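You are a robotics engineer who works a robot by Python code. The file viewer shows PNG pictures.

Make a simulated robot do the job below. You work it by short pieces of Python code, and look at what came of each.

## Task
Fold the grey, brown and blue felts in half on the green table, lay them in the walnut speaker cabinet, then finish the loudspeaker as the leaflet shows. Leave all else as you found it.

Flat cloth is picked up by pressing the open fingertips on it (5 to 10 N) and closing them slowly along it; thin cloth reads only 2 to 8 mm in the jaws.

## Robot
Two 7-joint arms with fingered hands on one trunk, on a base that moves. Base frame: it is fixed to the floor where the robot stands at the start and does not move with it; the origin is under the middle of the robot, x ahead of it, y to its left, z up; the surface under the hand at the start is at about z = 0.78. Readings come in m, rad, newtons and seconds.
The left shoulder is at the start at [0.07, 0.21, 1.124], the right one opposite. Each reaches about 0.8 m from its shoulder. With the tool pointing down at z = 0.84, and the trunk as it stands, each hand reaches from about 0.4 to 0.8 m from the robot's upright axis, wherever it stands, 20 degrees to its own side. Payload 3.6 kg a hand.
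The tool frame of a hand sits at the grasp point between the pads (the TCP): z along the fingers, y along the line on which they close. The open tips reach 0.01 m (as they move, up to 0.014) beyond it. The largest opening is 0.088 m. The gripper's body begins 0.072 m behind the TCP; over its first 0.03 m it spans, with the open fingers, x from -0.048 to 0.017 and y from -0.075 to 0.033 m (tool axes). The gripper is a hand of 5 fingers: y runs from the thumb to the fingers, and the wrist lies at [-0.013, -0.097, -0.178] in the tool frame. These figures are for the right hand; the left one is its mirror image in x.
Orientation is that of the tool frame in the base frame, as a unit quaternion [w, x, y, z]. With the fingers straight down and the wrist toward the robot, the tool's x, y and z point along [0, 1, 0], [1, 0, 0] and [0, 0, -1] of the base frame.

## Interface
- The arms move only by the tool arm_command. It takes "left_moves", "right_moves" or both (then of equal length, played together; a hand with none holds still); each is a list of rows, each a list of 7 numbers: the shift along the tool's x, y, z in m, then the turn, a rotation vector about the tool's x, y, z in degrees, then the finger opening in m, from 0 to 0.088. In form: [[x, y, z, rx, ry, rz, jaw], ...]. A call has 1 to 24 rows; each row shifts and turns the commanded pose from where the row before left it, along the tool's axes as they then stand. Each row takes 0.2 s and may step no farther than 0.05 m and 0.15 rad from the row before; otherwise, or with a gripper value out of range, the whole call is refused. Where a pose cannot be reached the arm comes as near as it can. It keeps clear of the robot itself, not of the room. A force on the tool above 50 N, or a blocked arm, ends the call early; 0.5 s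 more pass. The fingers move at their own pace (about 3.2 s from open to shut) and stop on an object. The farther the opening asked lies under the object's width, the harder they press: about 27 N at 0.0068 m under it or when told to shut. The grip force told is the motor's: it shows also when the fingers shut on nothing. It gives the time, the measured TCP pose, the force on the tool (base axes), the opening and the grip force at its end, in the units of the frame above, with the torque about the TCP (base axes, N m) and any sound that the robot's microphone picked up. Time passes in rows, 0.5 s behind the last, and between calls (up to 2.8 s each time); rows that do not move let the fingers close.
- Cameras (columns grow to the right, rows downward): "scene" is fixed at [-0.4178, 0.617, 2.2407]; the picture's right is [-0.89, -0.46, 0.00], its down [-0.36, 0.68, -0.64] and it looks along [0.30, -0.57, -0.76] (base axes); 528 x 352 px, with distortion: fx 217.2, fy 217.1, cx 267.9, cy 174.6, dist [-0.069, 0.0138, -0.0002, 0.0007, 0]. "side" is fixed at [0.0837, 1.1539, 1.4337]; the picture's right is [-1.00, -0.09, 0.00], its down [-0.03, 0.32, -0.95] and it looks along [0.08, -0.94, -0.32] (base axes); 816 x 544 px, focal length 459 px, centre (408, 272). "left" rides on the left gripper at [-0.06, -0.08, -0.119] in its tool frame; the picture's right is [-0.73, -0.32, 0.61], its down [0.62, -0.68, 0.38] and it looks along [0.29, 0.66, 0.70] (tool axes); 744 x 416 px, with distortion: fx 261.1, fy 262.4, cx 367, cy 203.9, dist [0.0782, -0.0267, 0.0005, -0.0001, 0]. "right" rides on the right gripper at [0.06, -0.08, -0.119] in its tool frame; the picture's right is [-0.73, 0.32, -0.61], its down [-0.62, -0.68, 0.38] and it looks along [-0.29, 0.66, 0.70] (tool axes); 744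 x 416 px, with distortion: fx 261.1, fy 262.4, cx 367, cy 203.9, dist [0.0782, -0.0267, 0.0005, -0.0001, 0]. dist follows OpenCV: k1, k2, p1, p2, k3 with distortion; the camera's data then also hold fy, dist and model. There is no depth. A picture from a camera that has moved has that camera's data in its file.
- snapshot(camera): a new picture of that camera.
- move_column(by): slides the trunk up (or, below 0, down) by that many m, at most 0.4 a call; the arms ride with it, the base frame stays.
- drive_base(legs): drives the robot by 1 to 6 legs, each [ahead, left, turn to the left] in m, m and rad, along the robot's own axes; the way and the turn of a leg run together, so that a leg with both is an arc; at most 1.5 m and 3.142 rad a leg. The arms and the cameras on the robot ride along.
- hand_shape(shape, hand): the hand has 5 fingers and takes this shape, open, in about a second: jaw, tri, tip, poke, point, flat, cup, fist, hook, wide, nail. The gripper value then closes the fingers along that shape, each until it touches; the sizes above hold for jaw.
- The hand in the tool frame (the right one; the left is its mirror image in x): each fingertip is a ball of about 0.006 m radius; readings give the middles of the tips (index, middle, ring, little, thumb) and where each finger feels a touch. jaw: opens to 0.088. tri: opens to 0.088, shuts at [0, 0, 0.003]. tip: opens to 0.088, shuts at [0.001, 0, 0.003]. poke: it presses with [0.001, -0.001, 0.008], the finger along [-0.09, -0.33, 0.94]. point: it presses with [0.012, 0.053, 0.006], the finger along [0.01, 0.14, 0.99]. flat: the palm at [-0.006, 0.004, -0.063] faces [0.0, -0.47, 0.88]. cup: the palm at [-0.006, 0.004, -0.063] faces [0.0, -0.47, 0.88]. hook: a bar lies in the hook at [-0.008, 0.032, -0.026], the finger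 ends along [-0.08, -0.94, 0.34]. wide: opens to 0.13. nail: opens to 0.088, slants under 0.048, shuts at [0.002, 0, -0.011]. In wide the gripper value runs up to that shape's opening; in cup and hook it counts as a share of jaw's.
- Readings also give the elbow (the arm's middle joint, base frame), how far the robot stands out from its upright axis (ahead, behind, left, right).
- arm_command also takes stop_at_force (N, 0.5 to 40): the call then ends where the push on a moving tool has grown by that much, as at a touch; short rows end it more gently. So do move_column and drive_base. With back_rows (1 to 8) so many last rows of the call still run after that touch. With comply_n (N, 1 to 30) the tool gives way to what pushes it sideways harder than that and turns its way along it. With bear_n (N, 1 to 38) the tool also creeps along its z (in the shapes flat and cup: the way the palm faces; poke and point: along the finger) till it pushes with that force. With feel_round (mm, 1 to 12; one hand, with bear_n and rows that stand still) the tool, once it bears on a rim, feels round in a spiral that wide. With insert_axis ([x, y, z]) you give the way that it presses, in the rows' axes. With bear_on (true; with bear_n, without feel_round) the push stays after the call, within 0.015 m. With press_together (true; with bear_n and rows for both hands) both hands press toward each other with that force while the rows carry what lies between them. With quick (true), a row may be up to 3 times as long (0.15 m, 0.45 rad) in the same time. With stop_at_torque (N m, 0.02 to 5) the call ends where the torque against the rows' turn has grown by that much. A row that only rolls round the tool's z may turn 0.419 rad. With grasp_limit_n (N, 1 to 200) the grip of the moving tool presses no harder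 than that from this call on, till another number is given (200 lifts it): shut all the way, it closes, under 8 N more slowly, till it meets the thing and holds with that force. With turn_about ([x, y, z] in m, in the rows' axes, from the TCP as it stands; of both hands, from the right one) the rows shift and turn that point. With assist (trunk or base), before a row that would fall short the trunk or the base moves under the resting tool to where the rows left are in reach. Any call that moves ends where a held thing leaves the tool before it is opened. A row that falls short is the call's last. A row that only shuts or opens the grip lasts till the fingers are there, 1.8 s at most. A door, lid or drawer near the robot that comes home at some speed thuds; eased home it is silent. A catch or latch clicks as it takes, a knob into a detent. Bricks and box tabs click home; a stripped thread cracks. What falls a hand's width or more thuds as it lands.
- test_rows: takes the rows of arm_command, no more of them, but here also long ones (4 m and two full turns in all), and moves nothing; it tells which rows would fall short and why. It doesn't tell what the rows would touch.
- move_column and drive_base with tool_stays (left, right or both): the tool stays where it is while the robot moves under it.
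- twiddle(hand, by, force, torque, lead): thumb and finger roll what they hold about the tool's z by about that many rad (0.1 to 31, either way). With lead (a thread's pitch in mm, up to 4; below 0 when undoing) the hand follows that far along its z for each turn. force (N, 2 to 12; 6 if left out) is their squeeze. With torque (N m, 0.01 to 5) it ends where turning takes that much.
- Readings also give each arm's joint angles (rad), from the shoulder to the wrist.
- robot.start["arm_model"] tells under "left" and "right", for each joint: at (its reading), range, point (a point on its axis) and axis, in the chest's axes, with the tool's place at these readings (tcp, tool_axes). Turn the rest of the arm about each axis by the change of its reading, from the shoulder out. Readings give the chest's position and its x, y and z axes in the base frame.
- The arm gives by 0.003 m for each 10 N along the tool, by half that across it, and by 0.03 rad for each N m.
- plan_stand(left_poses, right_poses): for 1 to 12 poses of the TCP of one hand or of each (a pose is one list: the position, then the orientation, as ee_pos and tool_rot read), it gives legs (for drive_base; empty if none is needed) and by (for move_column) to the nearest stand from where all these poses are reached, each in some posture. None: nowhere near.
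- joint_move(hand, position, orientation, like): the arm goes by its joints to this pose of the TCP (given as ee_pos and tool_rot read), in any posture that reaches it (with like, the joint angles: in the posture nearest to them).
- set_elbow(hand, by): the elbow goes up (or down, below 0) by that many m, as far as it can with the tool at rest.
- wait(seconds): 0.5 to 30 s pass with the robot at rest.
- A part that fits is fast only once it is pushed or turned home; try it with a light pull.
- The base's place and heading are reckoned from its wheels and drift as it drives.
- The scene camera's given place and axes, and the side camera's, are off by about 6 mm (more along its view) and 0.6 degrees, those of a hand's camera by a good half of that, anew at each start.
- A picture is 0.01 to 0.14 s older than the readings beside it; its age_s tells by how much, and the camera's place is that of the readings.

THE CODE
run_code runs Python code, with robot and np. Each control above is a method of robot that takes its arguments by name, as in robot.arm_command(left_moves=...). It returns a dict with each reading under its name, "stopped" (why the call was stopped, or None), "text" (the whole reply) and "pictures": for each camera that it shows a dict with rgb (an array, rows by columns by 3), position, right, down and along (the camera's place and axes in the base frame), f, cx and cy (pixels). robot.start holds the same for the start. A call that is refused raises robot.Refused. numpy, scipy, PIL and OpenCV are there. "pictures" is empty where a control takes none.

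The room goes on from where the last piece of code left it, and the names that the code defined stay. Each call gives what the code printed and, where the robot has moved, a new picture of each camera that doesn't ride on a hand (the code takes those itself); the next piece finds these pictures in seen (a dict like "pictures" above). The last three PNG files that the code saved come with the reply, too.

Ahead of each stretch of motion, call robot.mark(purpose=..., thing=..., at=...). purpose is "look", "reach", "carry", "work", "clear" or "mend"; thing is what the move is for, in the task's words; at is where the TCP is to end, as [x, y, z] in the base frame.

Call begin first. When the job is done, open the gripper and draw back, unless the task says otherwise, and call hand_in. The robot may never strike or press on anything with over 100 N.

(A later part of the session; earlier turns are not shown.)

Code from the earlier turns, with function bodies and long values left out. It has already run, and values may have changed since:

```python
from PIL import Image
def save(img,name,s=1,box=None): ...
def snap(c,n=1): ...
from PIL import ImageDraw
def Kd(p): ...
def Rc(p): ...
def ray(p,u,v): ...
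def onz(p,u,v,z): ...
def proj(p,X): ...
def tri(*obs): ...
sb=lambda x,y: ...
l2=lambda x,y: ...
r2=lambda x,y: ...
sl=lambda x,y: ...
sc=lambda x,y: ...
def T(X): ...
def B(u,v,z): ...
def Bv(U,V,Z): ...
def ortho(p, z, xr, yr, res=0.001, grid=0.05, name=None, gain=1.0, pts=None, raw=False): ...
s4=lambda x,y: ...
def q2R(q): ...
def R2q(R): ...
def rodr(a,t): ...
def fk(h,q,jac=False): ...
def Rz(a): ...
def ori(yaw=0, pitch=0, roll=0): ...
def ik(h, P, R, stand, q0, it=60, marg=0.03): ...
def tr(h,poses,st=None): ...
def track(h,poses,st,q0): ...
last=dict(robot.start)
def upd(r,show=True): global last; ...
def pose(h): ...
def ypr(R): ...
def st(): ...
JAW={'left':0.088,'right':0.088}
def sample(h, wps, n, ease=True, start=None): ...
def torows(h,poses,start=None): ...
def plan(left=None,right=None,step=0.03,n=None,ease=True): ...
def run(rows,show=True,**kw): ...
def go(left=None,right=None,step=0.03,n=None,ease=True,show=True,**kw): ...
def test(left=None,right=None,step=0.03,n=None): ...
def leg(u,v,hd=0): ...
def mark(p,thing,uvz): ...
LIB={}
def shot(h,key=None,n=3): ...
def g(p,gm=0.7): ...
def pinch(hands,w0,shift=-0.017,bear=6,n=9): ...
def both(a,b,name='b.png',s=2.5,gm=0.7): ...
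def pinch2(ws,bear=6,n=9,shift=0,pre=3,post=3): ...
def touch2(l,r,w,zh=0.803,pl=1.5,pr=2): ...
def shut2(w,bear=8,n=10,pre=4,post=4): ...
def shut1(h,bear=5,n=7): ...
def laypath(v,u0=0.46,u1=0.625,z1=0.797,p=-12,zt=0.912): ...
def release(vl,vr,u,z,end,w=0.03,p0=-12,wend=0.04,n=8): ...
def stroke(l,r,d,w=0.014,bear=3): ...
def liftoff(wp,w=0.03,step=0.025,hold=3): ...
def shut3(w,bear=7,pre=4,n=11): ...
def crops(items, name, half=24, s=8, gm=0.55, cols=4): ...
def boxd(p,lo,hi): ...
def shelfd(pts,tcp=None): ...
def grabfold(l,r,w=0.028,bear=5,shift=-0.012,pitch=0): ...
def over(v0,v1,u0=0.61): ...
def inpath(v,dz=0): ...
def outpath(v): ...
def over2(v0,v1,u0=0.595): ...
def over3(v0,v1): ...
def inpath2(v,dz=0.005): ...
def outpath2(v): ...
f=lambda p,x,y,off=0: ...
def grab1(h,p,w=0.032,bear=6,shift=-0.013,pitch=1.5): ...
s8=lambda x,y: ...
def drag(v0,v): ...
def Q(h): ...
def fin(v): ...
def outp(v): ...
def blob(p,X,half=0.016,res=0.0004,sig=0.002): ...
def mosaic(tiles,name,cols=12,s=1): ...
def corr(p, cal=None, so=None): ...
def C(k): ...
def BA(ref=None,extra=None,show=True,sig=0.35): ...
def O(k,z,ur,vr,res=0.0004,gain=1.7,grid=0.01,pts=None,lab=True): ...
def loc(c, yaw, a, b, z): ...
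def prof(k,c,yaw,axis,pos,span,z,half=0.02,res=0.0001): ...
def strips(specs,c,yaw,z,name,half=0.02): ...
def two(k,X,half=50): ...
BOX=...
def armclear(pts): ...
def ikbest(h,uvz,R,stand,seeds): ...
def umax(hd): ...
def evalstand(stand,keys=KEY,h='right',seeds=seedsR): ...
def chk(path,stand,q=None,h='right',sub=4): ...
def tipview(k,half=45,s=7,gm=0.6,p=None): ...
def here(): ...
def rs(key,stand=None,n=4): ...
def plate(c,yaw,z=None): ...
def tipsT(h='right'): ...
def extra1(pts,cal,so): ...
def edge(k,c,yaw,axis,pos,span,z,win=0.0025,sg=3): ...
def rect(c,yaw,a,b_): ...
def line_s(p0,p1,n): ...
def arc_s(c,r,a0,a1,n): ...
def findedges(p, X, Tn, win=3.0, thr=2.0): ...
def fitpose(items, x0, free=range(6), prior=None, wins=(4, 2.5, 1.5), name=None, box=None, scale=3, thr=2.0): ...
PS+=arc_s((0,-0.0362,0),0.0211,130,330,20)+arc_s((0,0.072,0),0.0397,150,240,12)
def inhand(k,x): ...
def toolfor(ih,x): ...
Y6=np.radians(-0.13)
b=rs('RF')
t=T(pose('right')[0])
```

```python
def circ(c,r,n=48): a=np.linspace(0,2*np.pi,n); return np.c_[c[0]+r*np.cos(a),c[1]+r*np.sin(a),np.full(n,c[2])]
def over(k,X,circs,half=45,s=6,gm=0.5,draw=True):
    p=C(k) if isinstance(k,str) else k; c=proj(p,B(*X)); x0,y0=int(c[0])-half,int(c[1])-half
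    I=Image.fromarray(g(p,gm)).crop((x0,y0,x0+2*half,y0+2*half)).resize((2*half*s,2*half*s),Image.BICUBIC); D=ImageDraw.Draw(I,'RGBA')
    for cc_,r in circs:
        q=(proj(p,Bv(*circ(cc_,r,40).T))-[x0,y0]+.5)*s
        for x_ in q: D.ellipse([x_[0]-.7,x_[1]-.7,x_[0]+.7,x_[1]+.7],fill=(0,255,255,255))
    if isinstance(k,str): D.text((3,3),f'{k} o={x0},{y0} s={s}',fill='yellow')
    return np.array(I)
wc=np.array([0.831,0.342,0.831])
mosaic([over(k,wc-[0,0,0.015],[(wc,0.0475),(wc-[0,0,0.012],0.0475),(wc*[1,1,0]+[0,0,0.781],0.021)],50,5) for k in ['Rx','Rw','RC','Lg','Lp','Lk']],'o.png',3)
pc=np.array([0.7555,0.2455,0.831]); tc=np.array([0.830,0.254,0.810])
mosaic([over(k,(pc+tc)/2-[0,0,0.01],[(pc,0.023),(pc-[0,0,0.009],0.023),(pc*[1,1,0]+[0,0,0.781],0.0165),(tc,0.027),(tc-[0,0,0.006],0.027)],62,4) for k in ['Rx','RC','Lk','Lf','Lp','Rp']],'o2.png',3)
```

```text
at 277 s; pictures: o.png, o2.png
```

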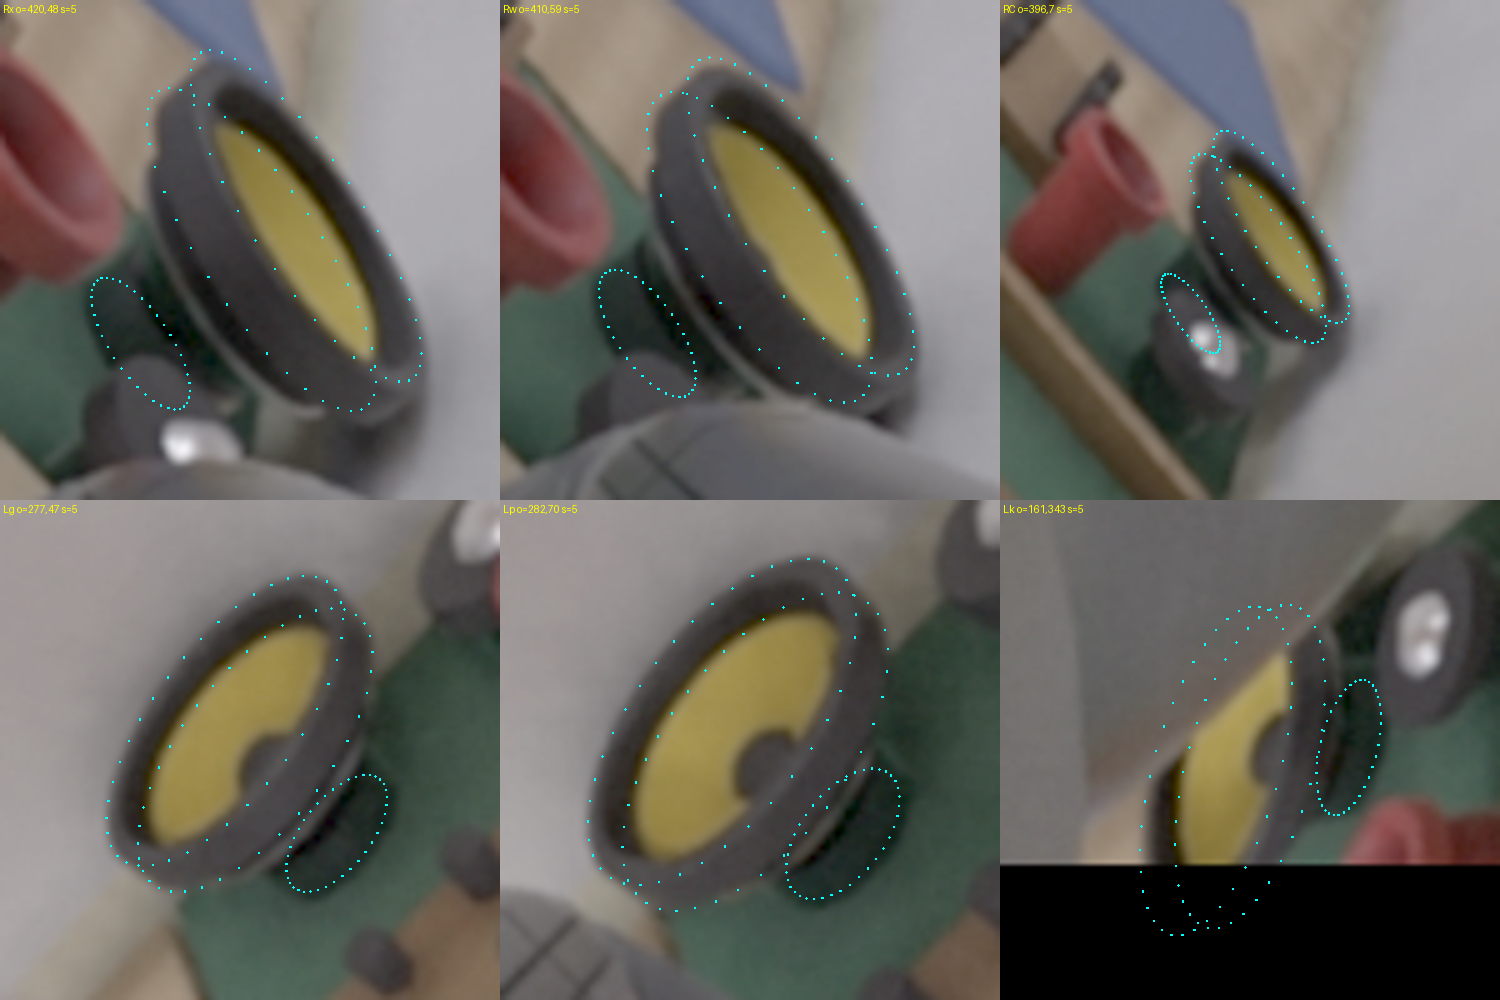

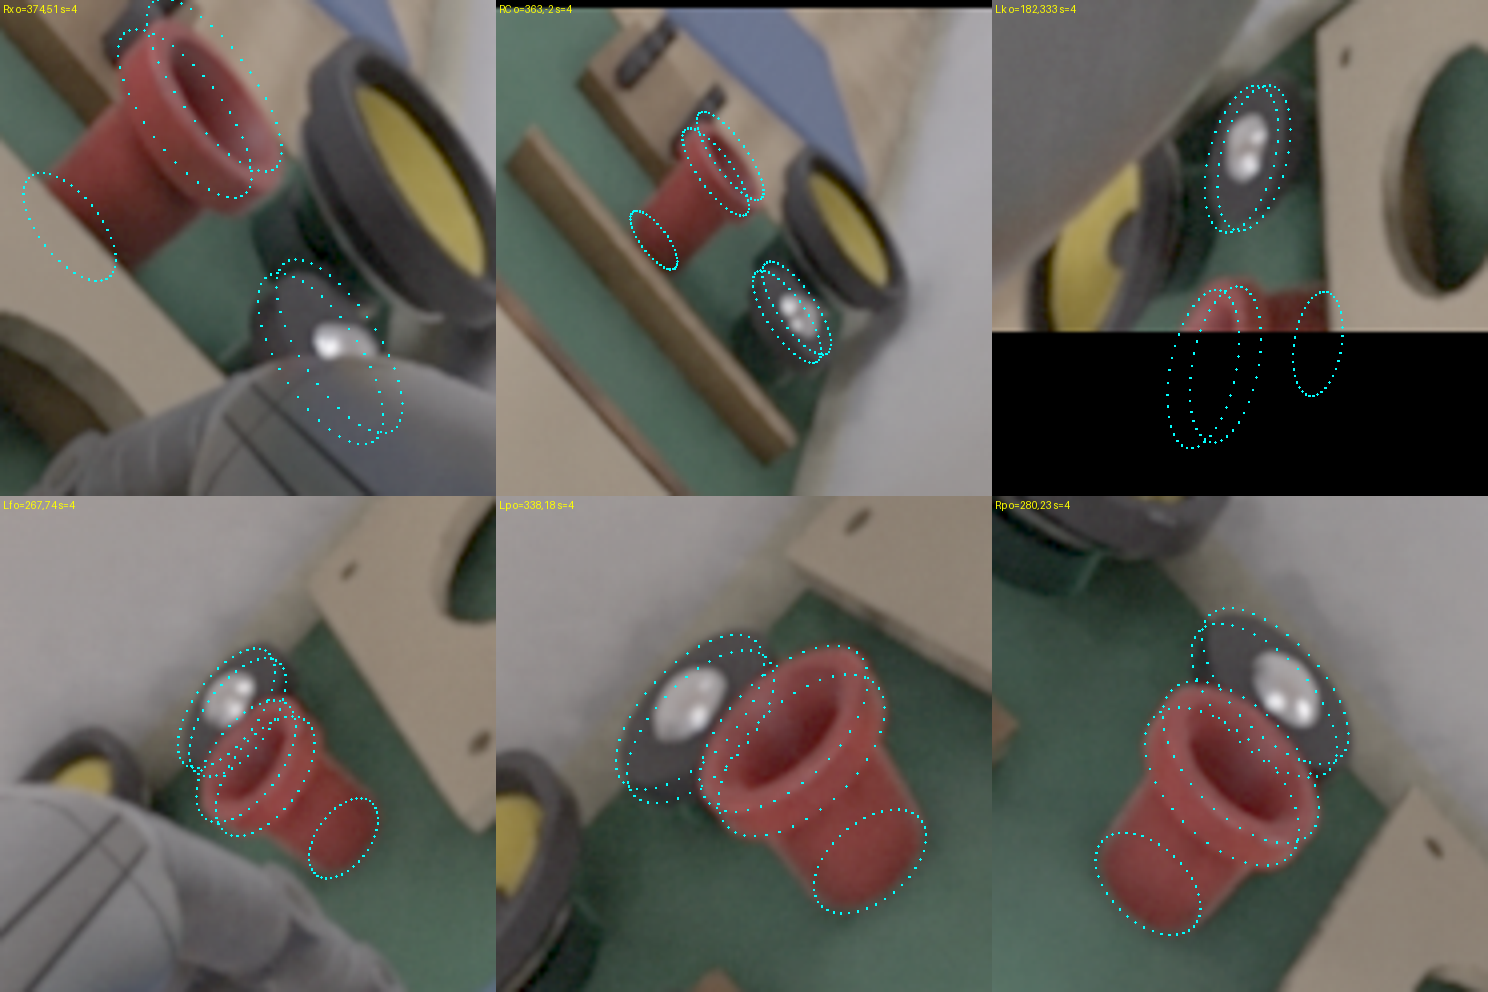

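```python
mosaic([O(k,0.781,(0.84,0.92),(-0.05,0.32),0.0004) for k in ['RB','RC','Lk']],'o.png',1)
BOX['wall']=((0.883,-1,0),(1,1,2)); BOX['cab']=((0.686,-0.41,0.78),(0.87,-0.106,0.889)); BOX['shelf']=((0.676,-0.085,1.098),(0.9,0.41,1.125))
K2=dict(wg=((0.833,0.342,0.826),ori(90,0,-10)),wl=((0.828,0.342,0.868),ori(90,0,-10)),wo=((0.62,0.28,0.88),ori(80,0,-10)),wh=((0.778,-0.186,0.95),ori(25,0,-10)),wp=((0.778,-0.186,0.895),ori(25,0,-10)),
 tg=((0.833,0.254,0.806),ori(90,0,-10)),tp=((0.778,-0.294,0.93),ori(10,0,-10)),pg=((0.7585,0.2455,0.828),ori(45,0)),pp=((0.778,-0.356,0.95),ori(0,0)),n1=((0.734,0.374,0.808),ori(40,0)),
 hFR=((0.844,-0.386,0.90),ori(-25,0)),hFRh=((0.844,-0.386,0.93),ori(-25,0)),hNR=((0.712,-0.386,0.90),ori(-20,0)),hFL=((0.844,-0.13,0.90),ori(10,0)))
for hd in (48,56):
    for v in (0.05,0.075,0.10):
        for z in (1.04,1.09):
            evalstand((0.083,v,hd,z),K2)
```

```text
[ 0.083  0.05  48.     1.04 ]  wg:x2 wl:53s/0.3 wo:96s/0.4 wh:119s/0.4 wp:128s/0.4 tg:61w/0.5 tp:170w/0.3 pg:92s/0.3 pp:169w/0.4 n1:85s/0.5 hFR:102w/0.2 hFRh:102w/0.6 hNR:150c/0.2 hFL:77s/0.5
[ 0.083  0.05  48.     1.09 ]  wg:x6 wl:42s/0.3 wo:92s/0.4 wh:119s/0.4 wp:128s/0.2 tg:61w/0.5 tp:170w/0.3 pg:88s/0.5 pp:169w/0.3 n1:112s/0.3 hFR:102w/0.3 hFRh:102w/0.2 hNR:150c/0.3 hFL:77s/0.7
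[ 0.083  0.075 48.     1.04 ]  wg:61w/0.4 wl:53s/0.3 wo:100s/0.3 wh:119s/0.4 wp:128s/0.4 tg:61w/0.5 tp:170w/0.3 pg:92s/0.4 pp:169w/0.4 n1:81s/0.4 hFR:102w/0.6 hFRh:102w/0.5 hNR:150c/0.2 hFL:77s/0.6
[ 0.083  0.075 48.     1.09 ]  wg:61w/0.4 wl:44s/0.4 wo:100s/0.4 wh:119s/0.4 wp:128s/0.4 tg:61w/0.5 tp:170w/0.4 pg:86s/0.5 pp:169w/0.4 n1:112s/0.3 hFR:102w/0.3 hFRh:102w/0.3 hNR:150c/0.3 hFL:77s/0.7
[ 0.083  0.1   48.     1.04 ]  wg:61w/0.4 wl:53s/0.4 wo:100s/0.3 wh:119s/0.4 wp:128s/0.4 tg:61w/0.5 tp:170w/0.3 pg:92s/0.4 pp:169w/0.4 n1:112s/0.2 hFR:102w/0.4 hFRh:102w/0.4 hNR:150c/0.3 hFL:77s/0.6
[ 0.083  0.1   48.     1.09 ]  wg:61w/0.6 wl:44s/0.4 wo:100s/0.4 wh:119s/0.4 wp:128s/0.4 tg:61w/0.5 tp:157s/0.3 pg:84s/0.5 pp:169w/0.4 n1:112s/0.3 hFR:102w/0.3 hFRh:102w/0.4 hNR:150c/0.2 hFL:77s/0.3
[ 0.083  0.05  56.     1.04 ]  wg:61w/0.4 wl:53s/0.4 wo:100s/0.3 wh:119s/0.2 wp:128s/0.2 tg:61w/0.5 tp:170w/0.2 pg:92s/0.4 pp:169w/0.2 n1:112s/0.2 hFR:102w/0.3 hFRh:102w/0.2 hNR:150c/0.1 hFL:77s/0.5
[ 0.083  0.05  56.     1.09 ]  wg:61w/0.6 wl:43s/0.5 wo:95s/0.4 wh:119s/0.2 wp:116s/0.2 tg:61w/0.6 tp:170w/0.2 pg:80s/0.5 pp:169w/0.3 n1:112s/0.3 hFR:102w/0.3 hFRh:102w/0.3 hNR:150c/0.2 hFL:77s/0.5
[ 0.083  0.075 56.     1.04 ]  wg:61w/0.5 wl:53s/0.4 wo:100s/0.3 wh:119s/0.2 wp:128s/0.2 tg:61w/0.5 tp:170w/0.2 pg:89s/0.4 pp:169w/0.3 n1:112s/0.2 hFR:102w/0.3 hFRh:102w/0.2 hNR:150c/0.1 hFL:77s/0.4
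[ 0.083  0.075 56.     1.09 ]  wg:61w/0.5 wl:42s/0.5 wo:95s/0.3 wh:119s/0.2 wp:113s/0.2 tg:61w/0.6 tp:167s/0.3 pg:76s/0.6 pp:169w/0.4 n1:112s/0.3 hFR:102w/0.4 hFRh:102w/0.5 hNR:150c/0.2 hFL:77s/0.5
[ 0.083  0.1   56.     1.04 ]  wg:61w/0.4 wl:53s/0.4 wo:100s/0.3 wh:119s/0.2 wp:126s/0.2 tg:61w/0.5 tp:170w/0.2 pg:87s/0.5 pp:169w/0.3 n1:113s/0.3 hFR:x3 hFRh:x5 hNR:150c/0.1 hFL:77s/0.4
[ 0.083  0.1   56.     1.09 ]  wg:61w/0.6 wl:42s/0.5 wo:100s/0.3 wh:119s/0.2 wp:110s/0.3 tg:61w/0.6 tp:162s/0.3 pg:73s/0.6 pp:169w/0.3 n1:111s/0.4 hFR:x3 hFRh:x3 hNR:150c/0.3 hFL:77s/0.2
at 277 s; pictures: o.png
```

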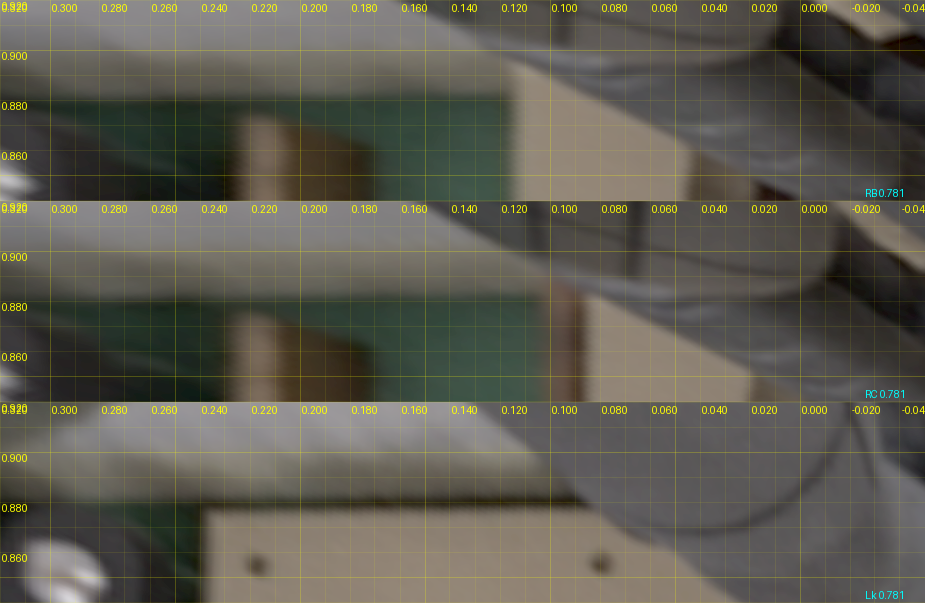

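```python
mark('clear','baffle',(0.59,-0.2,0.93))
go(right=[((0.7783,-0.2475,0.90),ori(89.5,0,-1),0.061),((0.765,-0.246,0.922),ori(89,0,-1),0.065),((0.68,-0.23,0.932),ori(86,0,-4),0.075),((0.59,-0.19,0.935),ori(83,0,-6),0.085)],step=0.026)
b=rs('RG')
mark('reach','woofer',(0.833,0.342,0.826))
upd(robot.drive_base(legs=[leg(0.083,0.085,49)]))
CUR='s7'
b=rs('RH'); save(np.vstack([g(LIB['RG'],0.6),g(b,0.6)]),'b.png',1.6)
```

```text
t 279.7 stopped None base [ 0.0706 -0.1258  1.1368] 44.41
  left [0.2531 0.2563 1.0104] [44.3 -0.   0.1] F [-0.6  0.1 -0.6] w 0.0474 gf 0.0 elb [-0.07  0.35  1.26]
  right [ 0.5898 -0.1909  0.9361] [83.2 -0.2 -5.8] F [-0.4 -0.   0.8] w 0.0818 gf 0.0 elb [ 0.39 -0.51  1.1 ]
  | right joints allow a turn about the tool's z of: [0.698, -0.873]
t 282.1 stopped None base [0.0877 0.0825 1.1367] 49.79
  left [0.231  0.4794 1.0105] [49.2  0.1  0.1] F [-0.3  0.4 -0.4] w 0.0474 gf 0.0 elb [-0.09  0.54  1.26]
  right [0.6052 0.0637 0.936 ] [88.2 -0.1 -5.7] F [0.2 0.4 0.8] w 0.0818 gf 0.0 elb [ 0.43 -0.27  1.1 ]
at 282 s; pictures: scene, side, b.png
```

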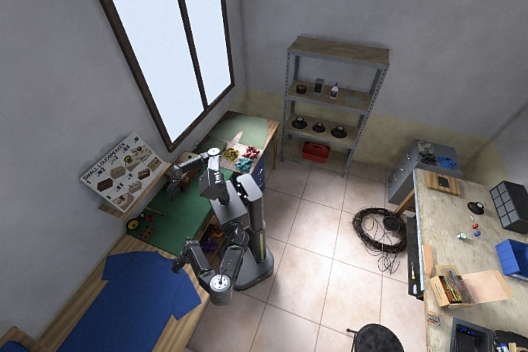

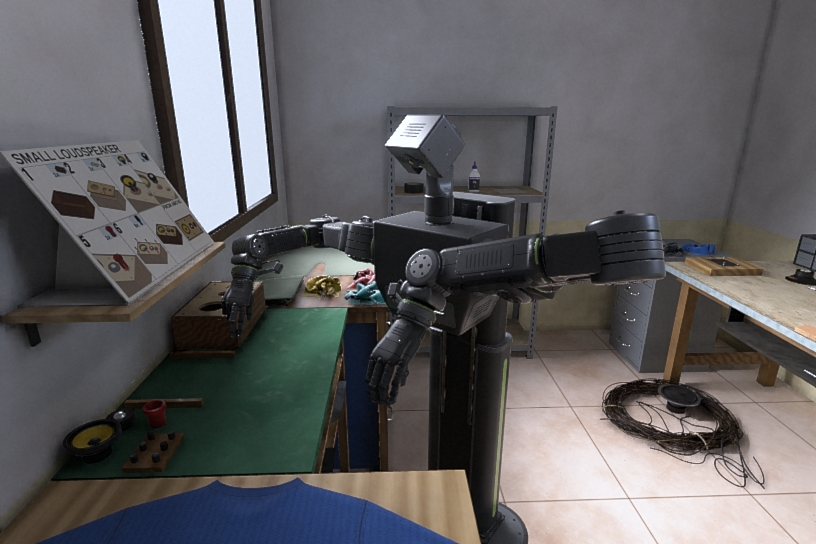

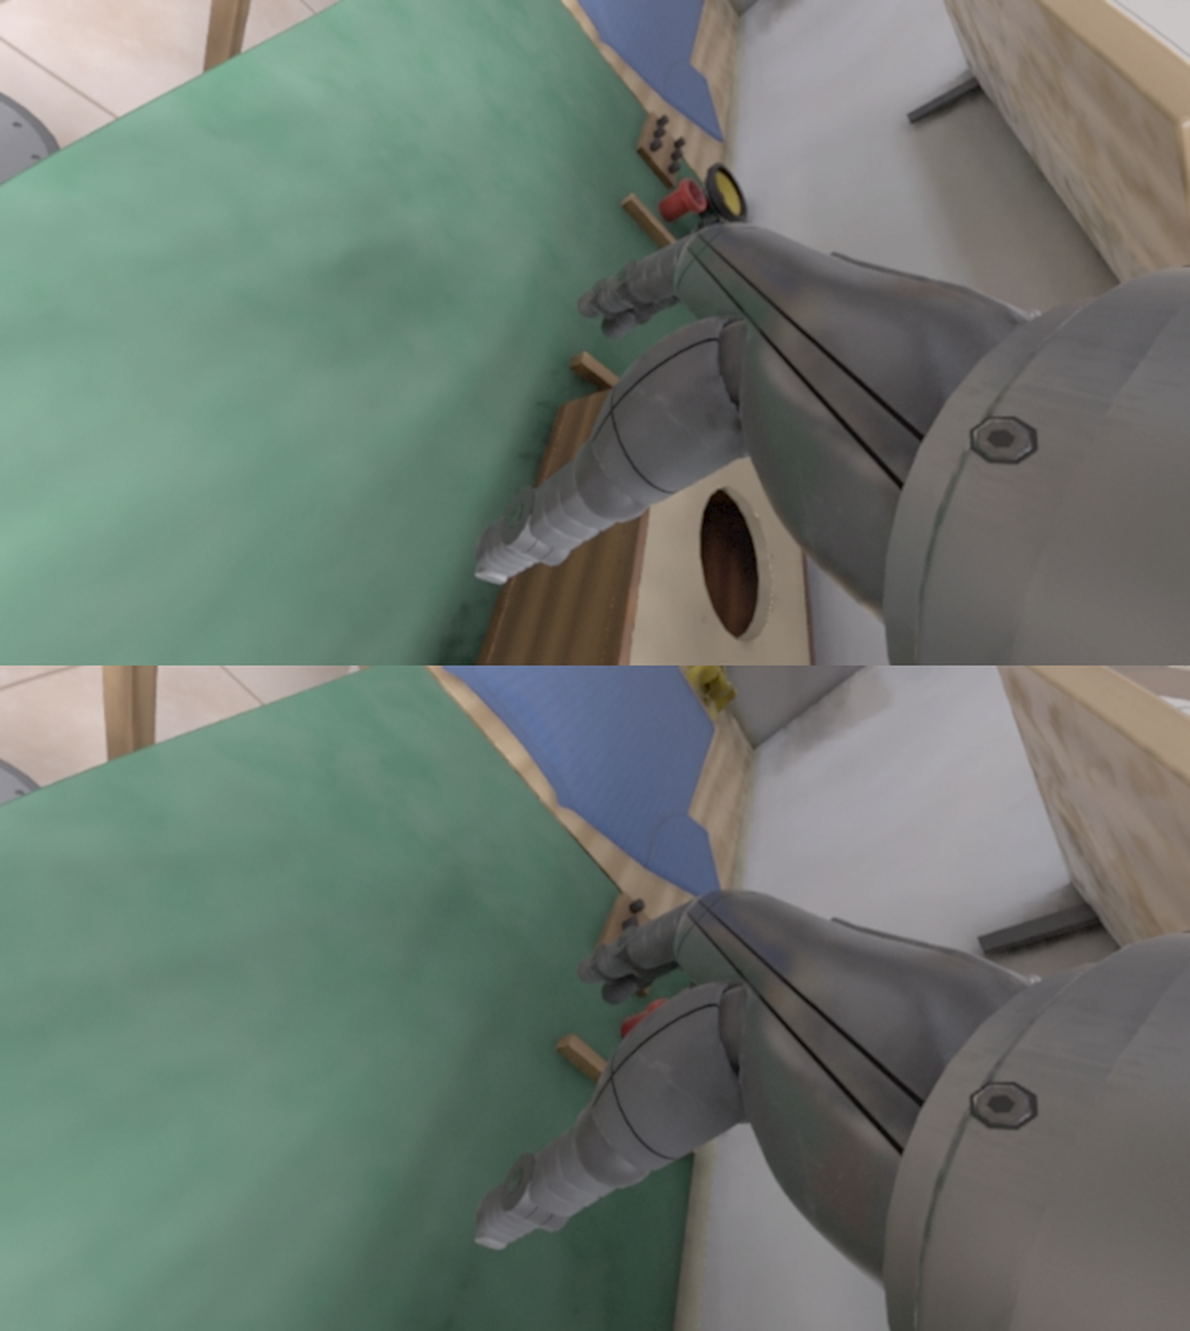

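```python
upd(robot.hand_shape(shape='wide',hand='right'),False); JAW['right']=0.125
upd(robot.move_column(by=-0.088)); print(last['right_fingertips'])
W=[((0.72,0.17,0.849),ori(89,0,-9),0.12),((0.80,0.29,0.849),ori(90,0,-10),0.116),((0.829,0.342,0.847),ori(90,0,-10),0.114)]
chk(W,here()); test(right=W+[((0.834,0.342,0.82),ori(90,0,-10),0.114)])
```

```text
t 284.6 stopped None base [0.0877 0.0825 1.0488] 49.79
  left [0.2309 0.4794 0.9233] [49.3  0.1  0.1] F [0.  0.1 0.2] w 0.0474 gf 0.0 elb [-0.09  0.54  1.18]
  right [0.6054 0.0638 0.8486] [88.3 -0.2 -5.7] F [-0.3  0.2  0.4] w 0.1288 gf 0.1 elb [ 0.43 -0.27  1.01]
[[0.005, 0.0714, -0.0118], [-0.009, 0.0711, -0.0114], [-0.0234, 0.0709, -0.0135], [-0.0378, 0.0639, -0.0305], [-0.0001, -0.0703, -0.0124]]
[0.72  0.17  0.849] err 0.0 q [ 1.87  1.55 -1.95  1.79  1.76 -0.86 -0.58] elb [ 0.55 -0.17  1.05] shelf 0.067
[0.8   0.29  0.849] err 0.1 q [ 1.73  1.05 -1.92  1.19  2.04 -0.8  -0.8 ] elb [ 0.6  -0.03  1.07] shelf 0.046
[0.829 0.342 0.847] err 0.1 q [ 1.63  0.79 -1.84  0.78  2.17 -0.88 -0.96] elb [0.59 0.05 1.06] shelf 0.054
every row is in reach
right fingertips at the last pose, as now bent (base frame): [[0.77, 0.512, 0.83], [0.784, 0.514, 0.832], [0.797, 0.516, 0.837], [0.81, 0.51, 0.856], [0.792, 0.372, 0.832]]
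at 285 s; pictures: scene, side
```

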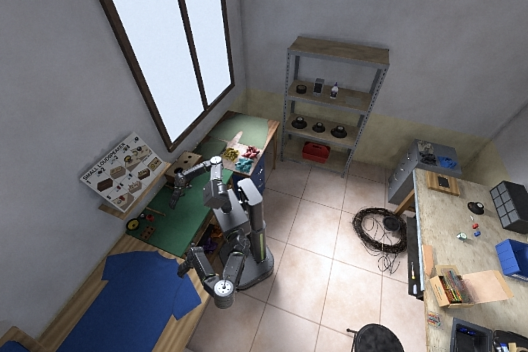

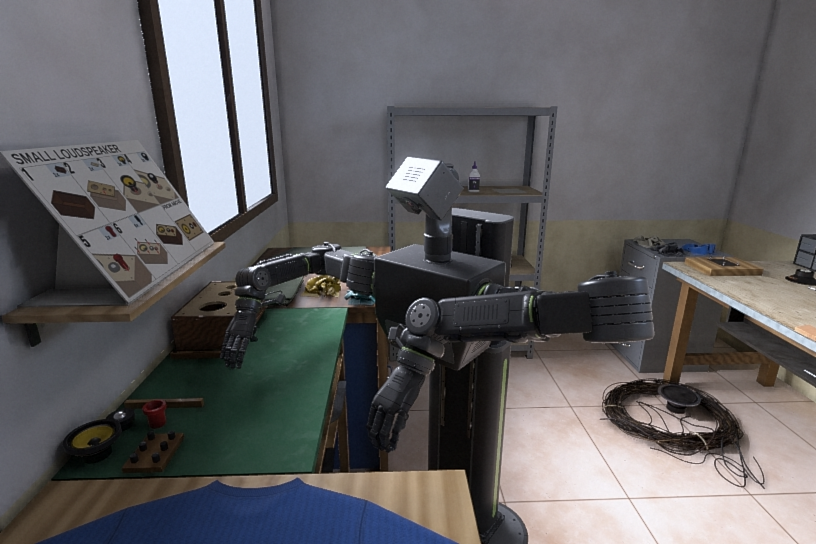

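```python
W=[((0.72,0.15,0.842),ori(89,0,-9),0.122),((0.80,0.265,0.839),ori(90,0,-10),0.118)]
go(right=W,step=0.028)
b=rs('RI'); save(g(b,0.6),'b.png',2); print(last['right_fingertips'],Q('right'))
s=shot('side'); save(g(s,0.6),'s.png',4,(20,230,320,490))
chk([(T(pose('right')[0]),pose('right')[1]),((0.833,0.342,0.84),ori(90,0,-10)),((0.833,0.342,0.82),ori(90,0,-10)),((0.828,0.342,0.862),ori(90,0,-10)),((0.75,0.33,0.862),ori(88,0,-10)),((0.66,0.30,0.868),ori(82,0,-10))],here())
```

```text
t 287.5 stopped None base [0.0877 0.0825 1.0492] 49.79
  left [0.231  0.4795 0.9227] [49.3 -0.   0.1] F [-0.3  0.1 -0.2] w 0.0474 gf 0.1 elb [-0.09  0.54  1.18]
  right [0.8    0.2652 0.8384] [ 90.1  -0.1 -10. ] F [0.  0.1 0.3] w 0.1195 gf 0.1 elb [ 0.59 -0.06  1.06]
  | right joints allow a turn about the tool's z of: [0.349, -0.698]
[[0.0056, 0.0637, -0.0073], [-0.0087, 0.0652, -0.0067], [-0.0225, 0.0645, -0.0098], [-0.0375, 0.0616, -0.0266], [0.0006, -0.0641, -0.0074]] [ 1.714  1.129 -1.895  1.26   2.005 -0.794 -0.805]
[0.8   0.265 0.838] err 0.1 q [ 1.7   1.12 -1.89  1.24  2.02 -0.8  -0.82] elb [ 0.59 -0.05  1.06] shelf 0.055
[0.833 0.342 0.84 ] err 0.0 q [ 1.6   0.78 -1.81  0.73  2.17 -0.89 -0.99] elb [0.59 0.06 1.05] shelf 0.06
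[0.833 0.342 0.82 ] err 0.1 q [ 1.55  0.77 -1.8   0.71  2.18 -0.86 -1.02] elb [0.59 0.06 1.04] wall 0.061
[0.828 0.342 0.862] err 0.1 q [ 1.65  0.8  -1.83  0.79  2.14 -0.91 -0.94] elb [0.59 0.05 1.06] shelf 0.044
[0.75  0.33  0.862] err 0.0 q [ 1.83  1.02 -2.01  1.39  1.85 -0.73 -0.45] elb [ 0.6  -0.02  1.09] shelf 0.038
[0.66  0.3   0.868] err 0.0 q [ 2.03  1.18 -2.14  1.9   1.4  -0.76  0.18] elb [ 0.59 -0.08  1.1 ] shelf 0.07
at 288 s; pictures: scene, side, b.png, s.png
```

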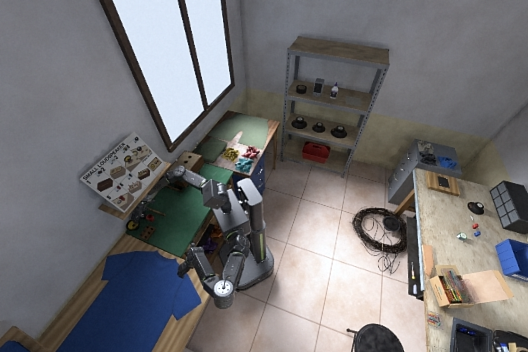

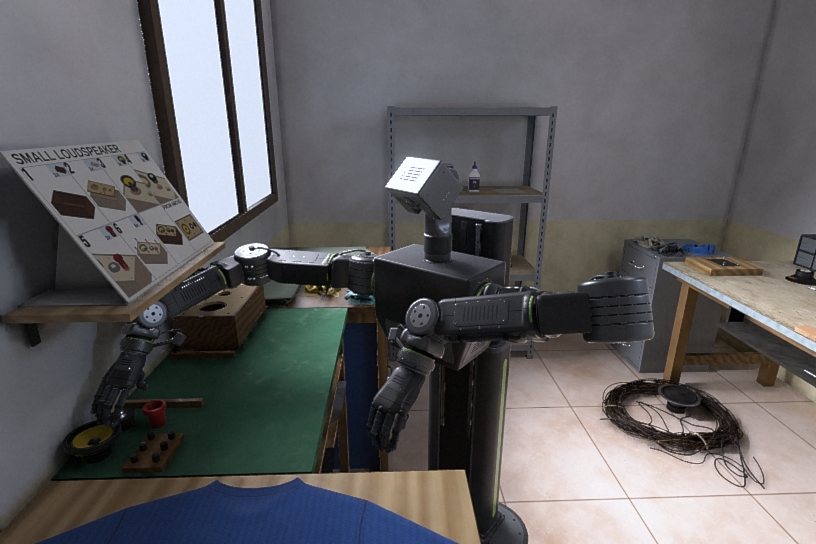

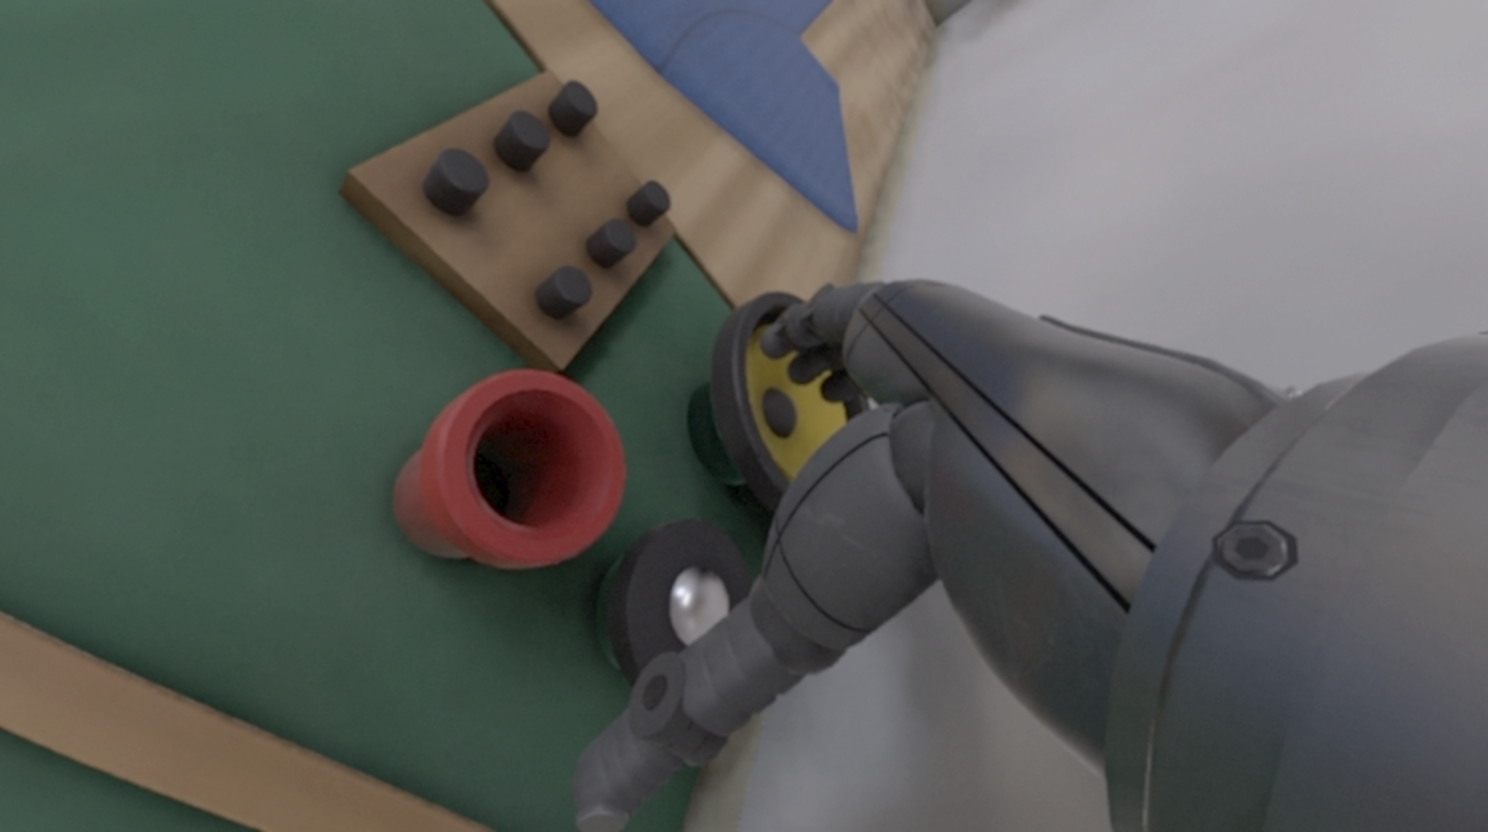

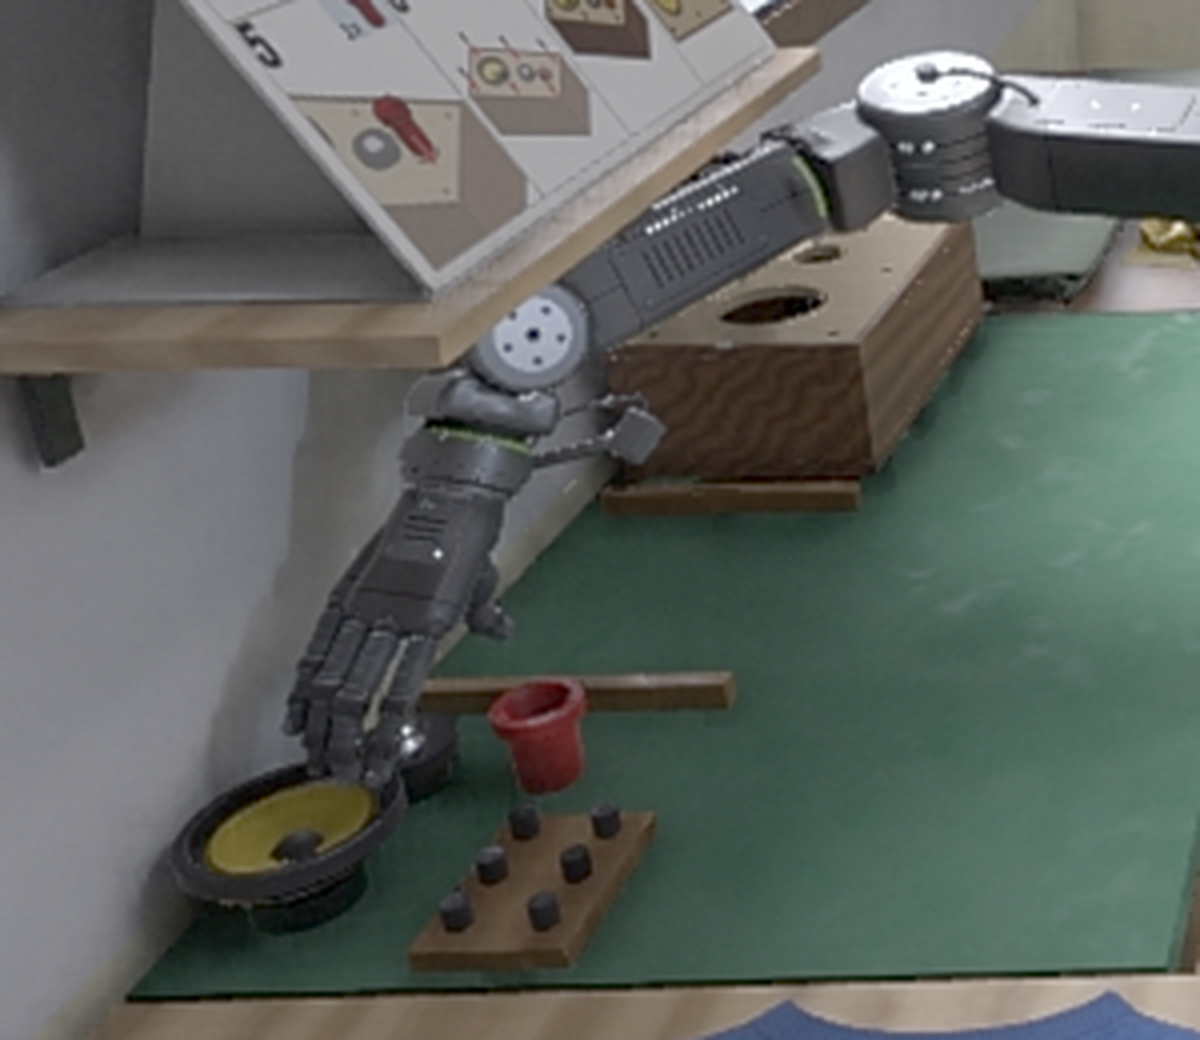

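```python
mosaic([O('RI',0.829,(0.72,0.89),(0.21,0.40),0.00025,grid=0.01,pts=[(0.834,0.342,0.0475),(0.7585,0.2455,0.023)]),O('RI',0.808,(0.67,0.88),(0.21,0.40),0.00025*1.235,grid=0.01,pts=[(0.834,0.254,0.027)])],'o.png',2)
```

```text
at 288 s; pictures: o.png
```

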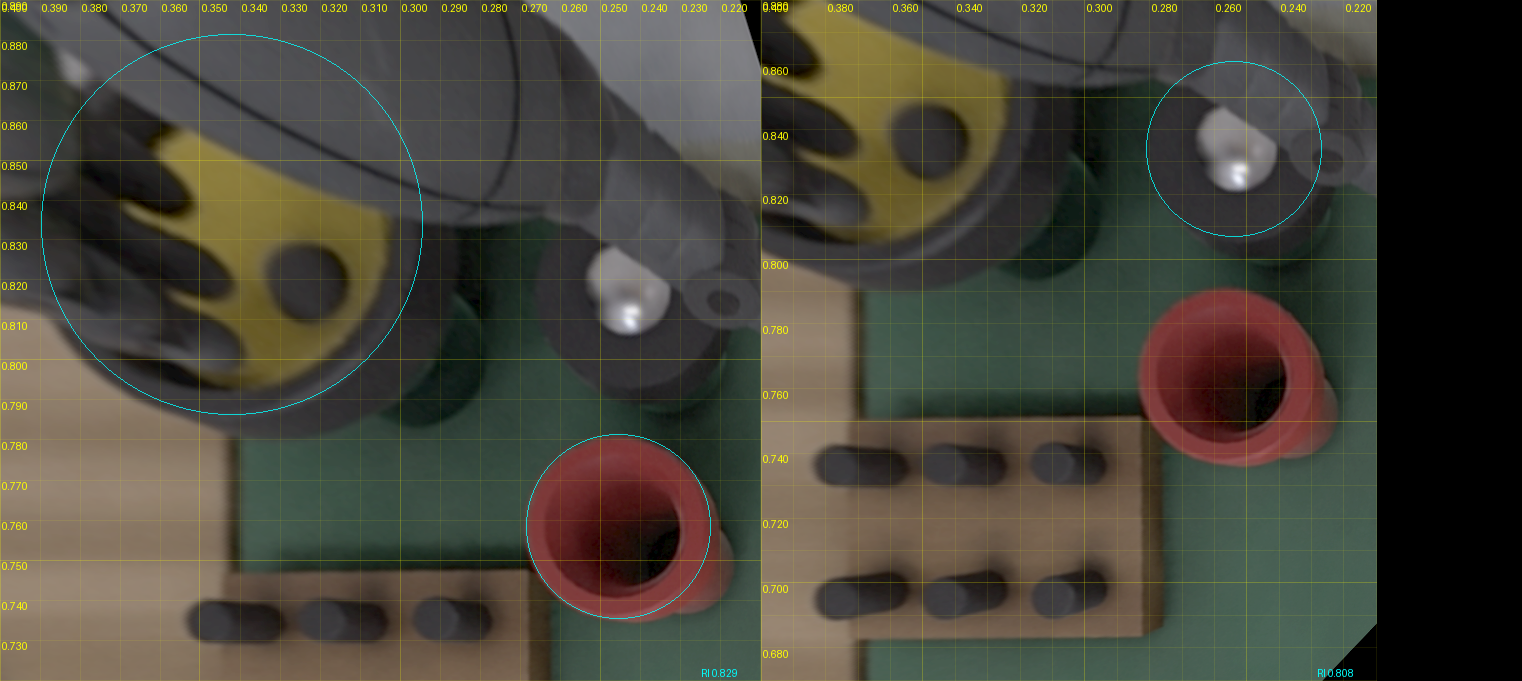

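```python
upd(robot.set_elbow(hand='right',by=-0.05))
go(right=[((0.822,0.315,0.8385),ori(90,0,-10),0.115),((0.8315,0.342,0.837),ori(90,0,-10),0.112)],step=0.022)
b=rs('RJ'); save(g(b,0.6),'b.png',2); print(last['right_fingertips'],Q('right')); tp=tipsT(); print(tp)
mosaic([O('RJ',0.829,(0.72,0.89),(0.25,0.42),0.00025,grid=0.01,pts=[(0.833,0.342,0.0475)]+[(t[0],t[1],0.006) for t in tp])],'o.png',1)
```

```text
t 288.7 stopped None base [0.0877 0.0825 1.0495] 49.79
  left [0.2312 0.4796 0.9227] [49.2 -0.   0.1] F [-0.5 -0.1  0.2] w 0.0474 gf 0.0 elb [-0.09  0.54  1.18]
  right [0.8003 0.2648 0.8387] [ 90.1  -0.1 -10. ] F [-0.8 -0.   0.2] w 0.1195 gf 0.0 elb [ 0.59 -0.06  1.02]
t 290.0 stopped None base [0.0877 0.0825 1.0495] 49.79
  left [0.2305 0.4798 0.9225] [49.2  0.1  0.1] F [ 0.   0.2 -0.3] w 0.0474 gf 0.1 elb [-0.1   0.54  1.18]
  right [0.8311 0.3418 0.8375] [89.9  0.1 -9.9] F [-0.8 -2.9  3.5] w 0.1094 gf 0.0 elb [0.59 0.05 1.02]
  | right_touch: [[0.0046, 0.0501, 0.0045], -, -, -, [0.0007, -0.0462, 0.0056]]
  | right joints allow a turn about the tool's z of: [2.269, -0.175]
[[0.005, 0.052, -0.0018], [-0.0089, 0.0571, -0.0027], [-0.0228, 0.0636, -0.0076], [-0.0363, 0.0592, -0.0246], [0.0012, -0.0475, 0.0002]] [ 1.403  0.794 -1.311  0.78   1.752 -1.012 -0.895]
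[[0.8259 0.3938 0.8385]
 [0.8395 0.3989 0.8418]
 [0.8524 0.4054 0.849 ]
 [0.8627 0.4009 0.8681]
 [0.8299 0.2943 0.837 ]]
at 290 s; pictures: scene, side, b.png, o.png
```

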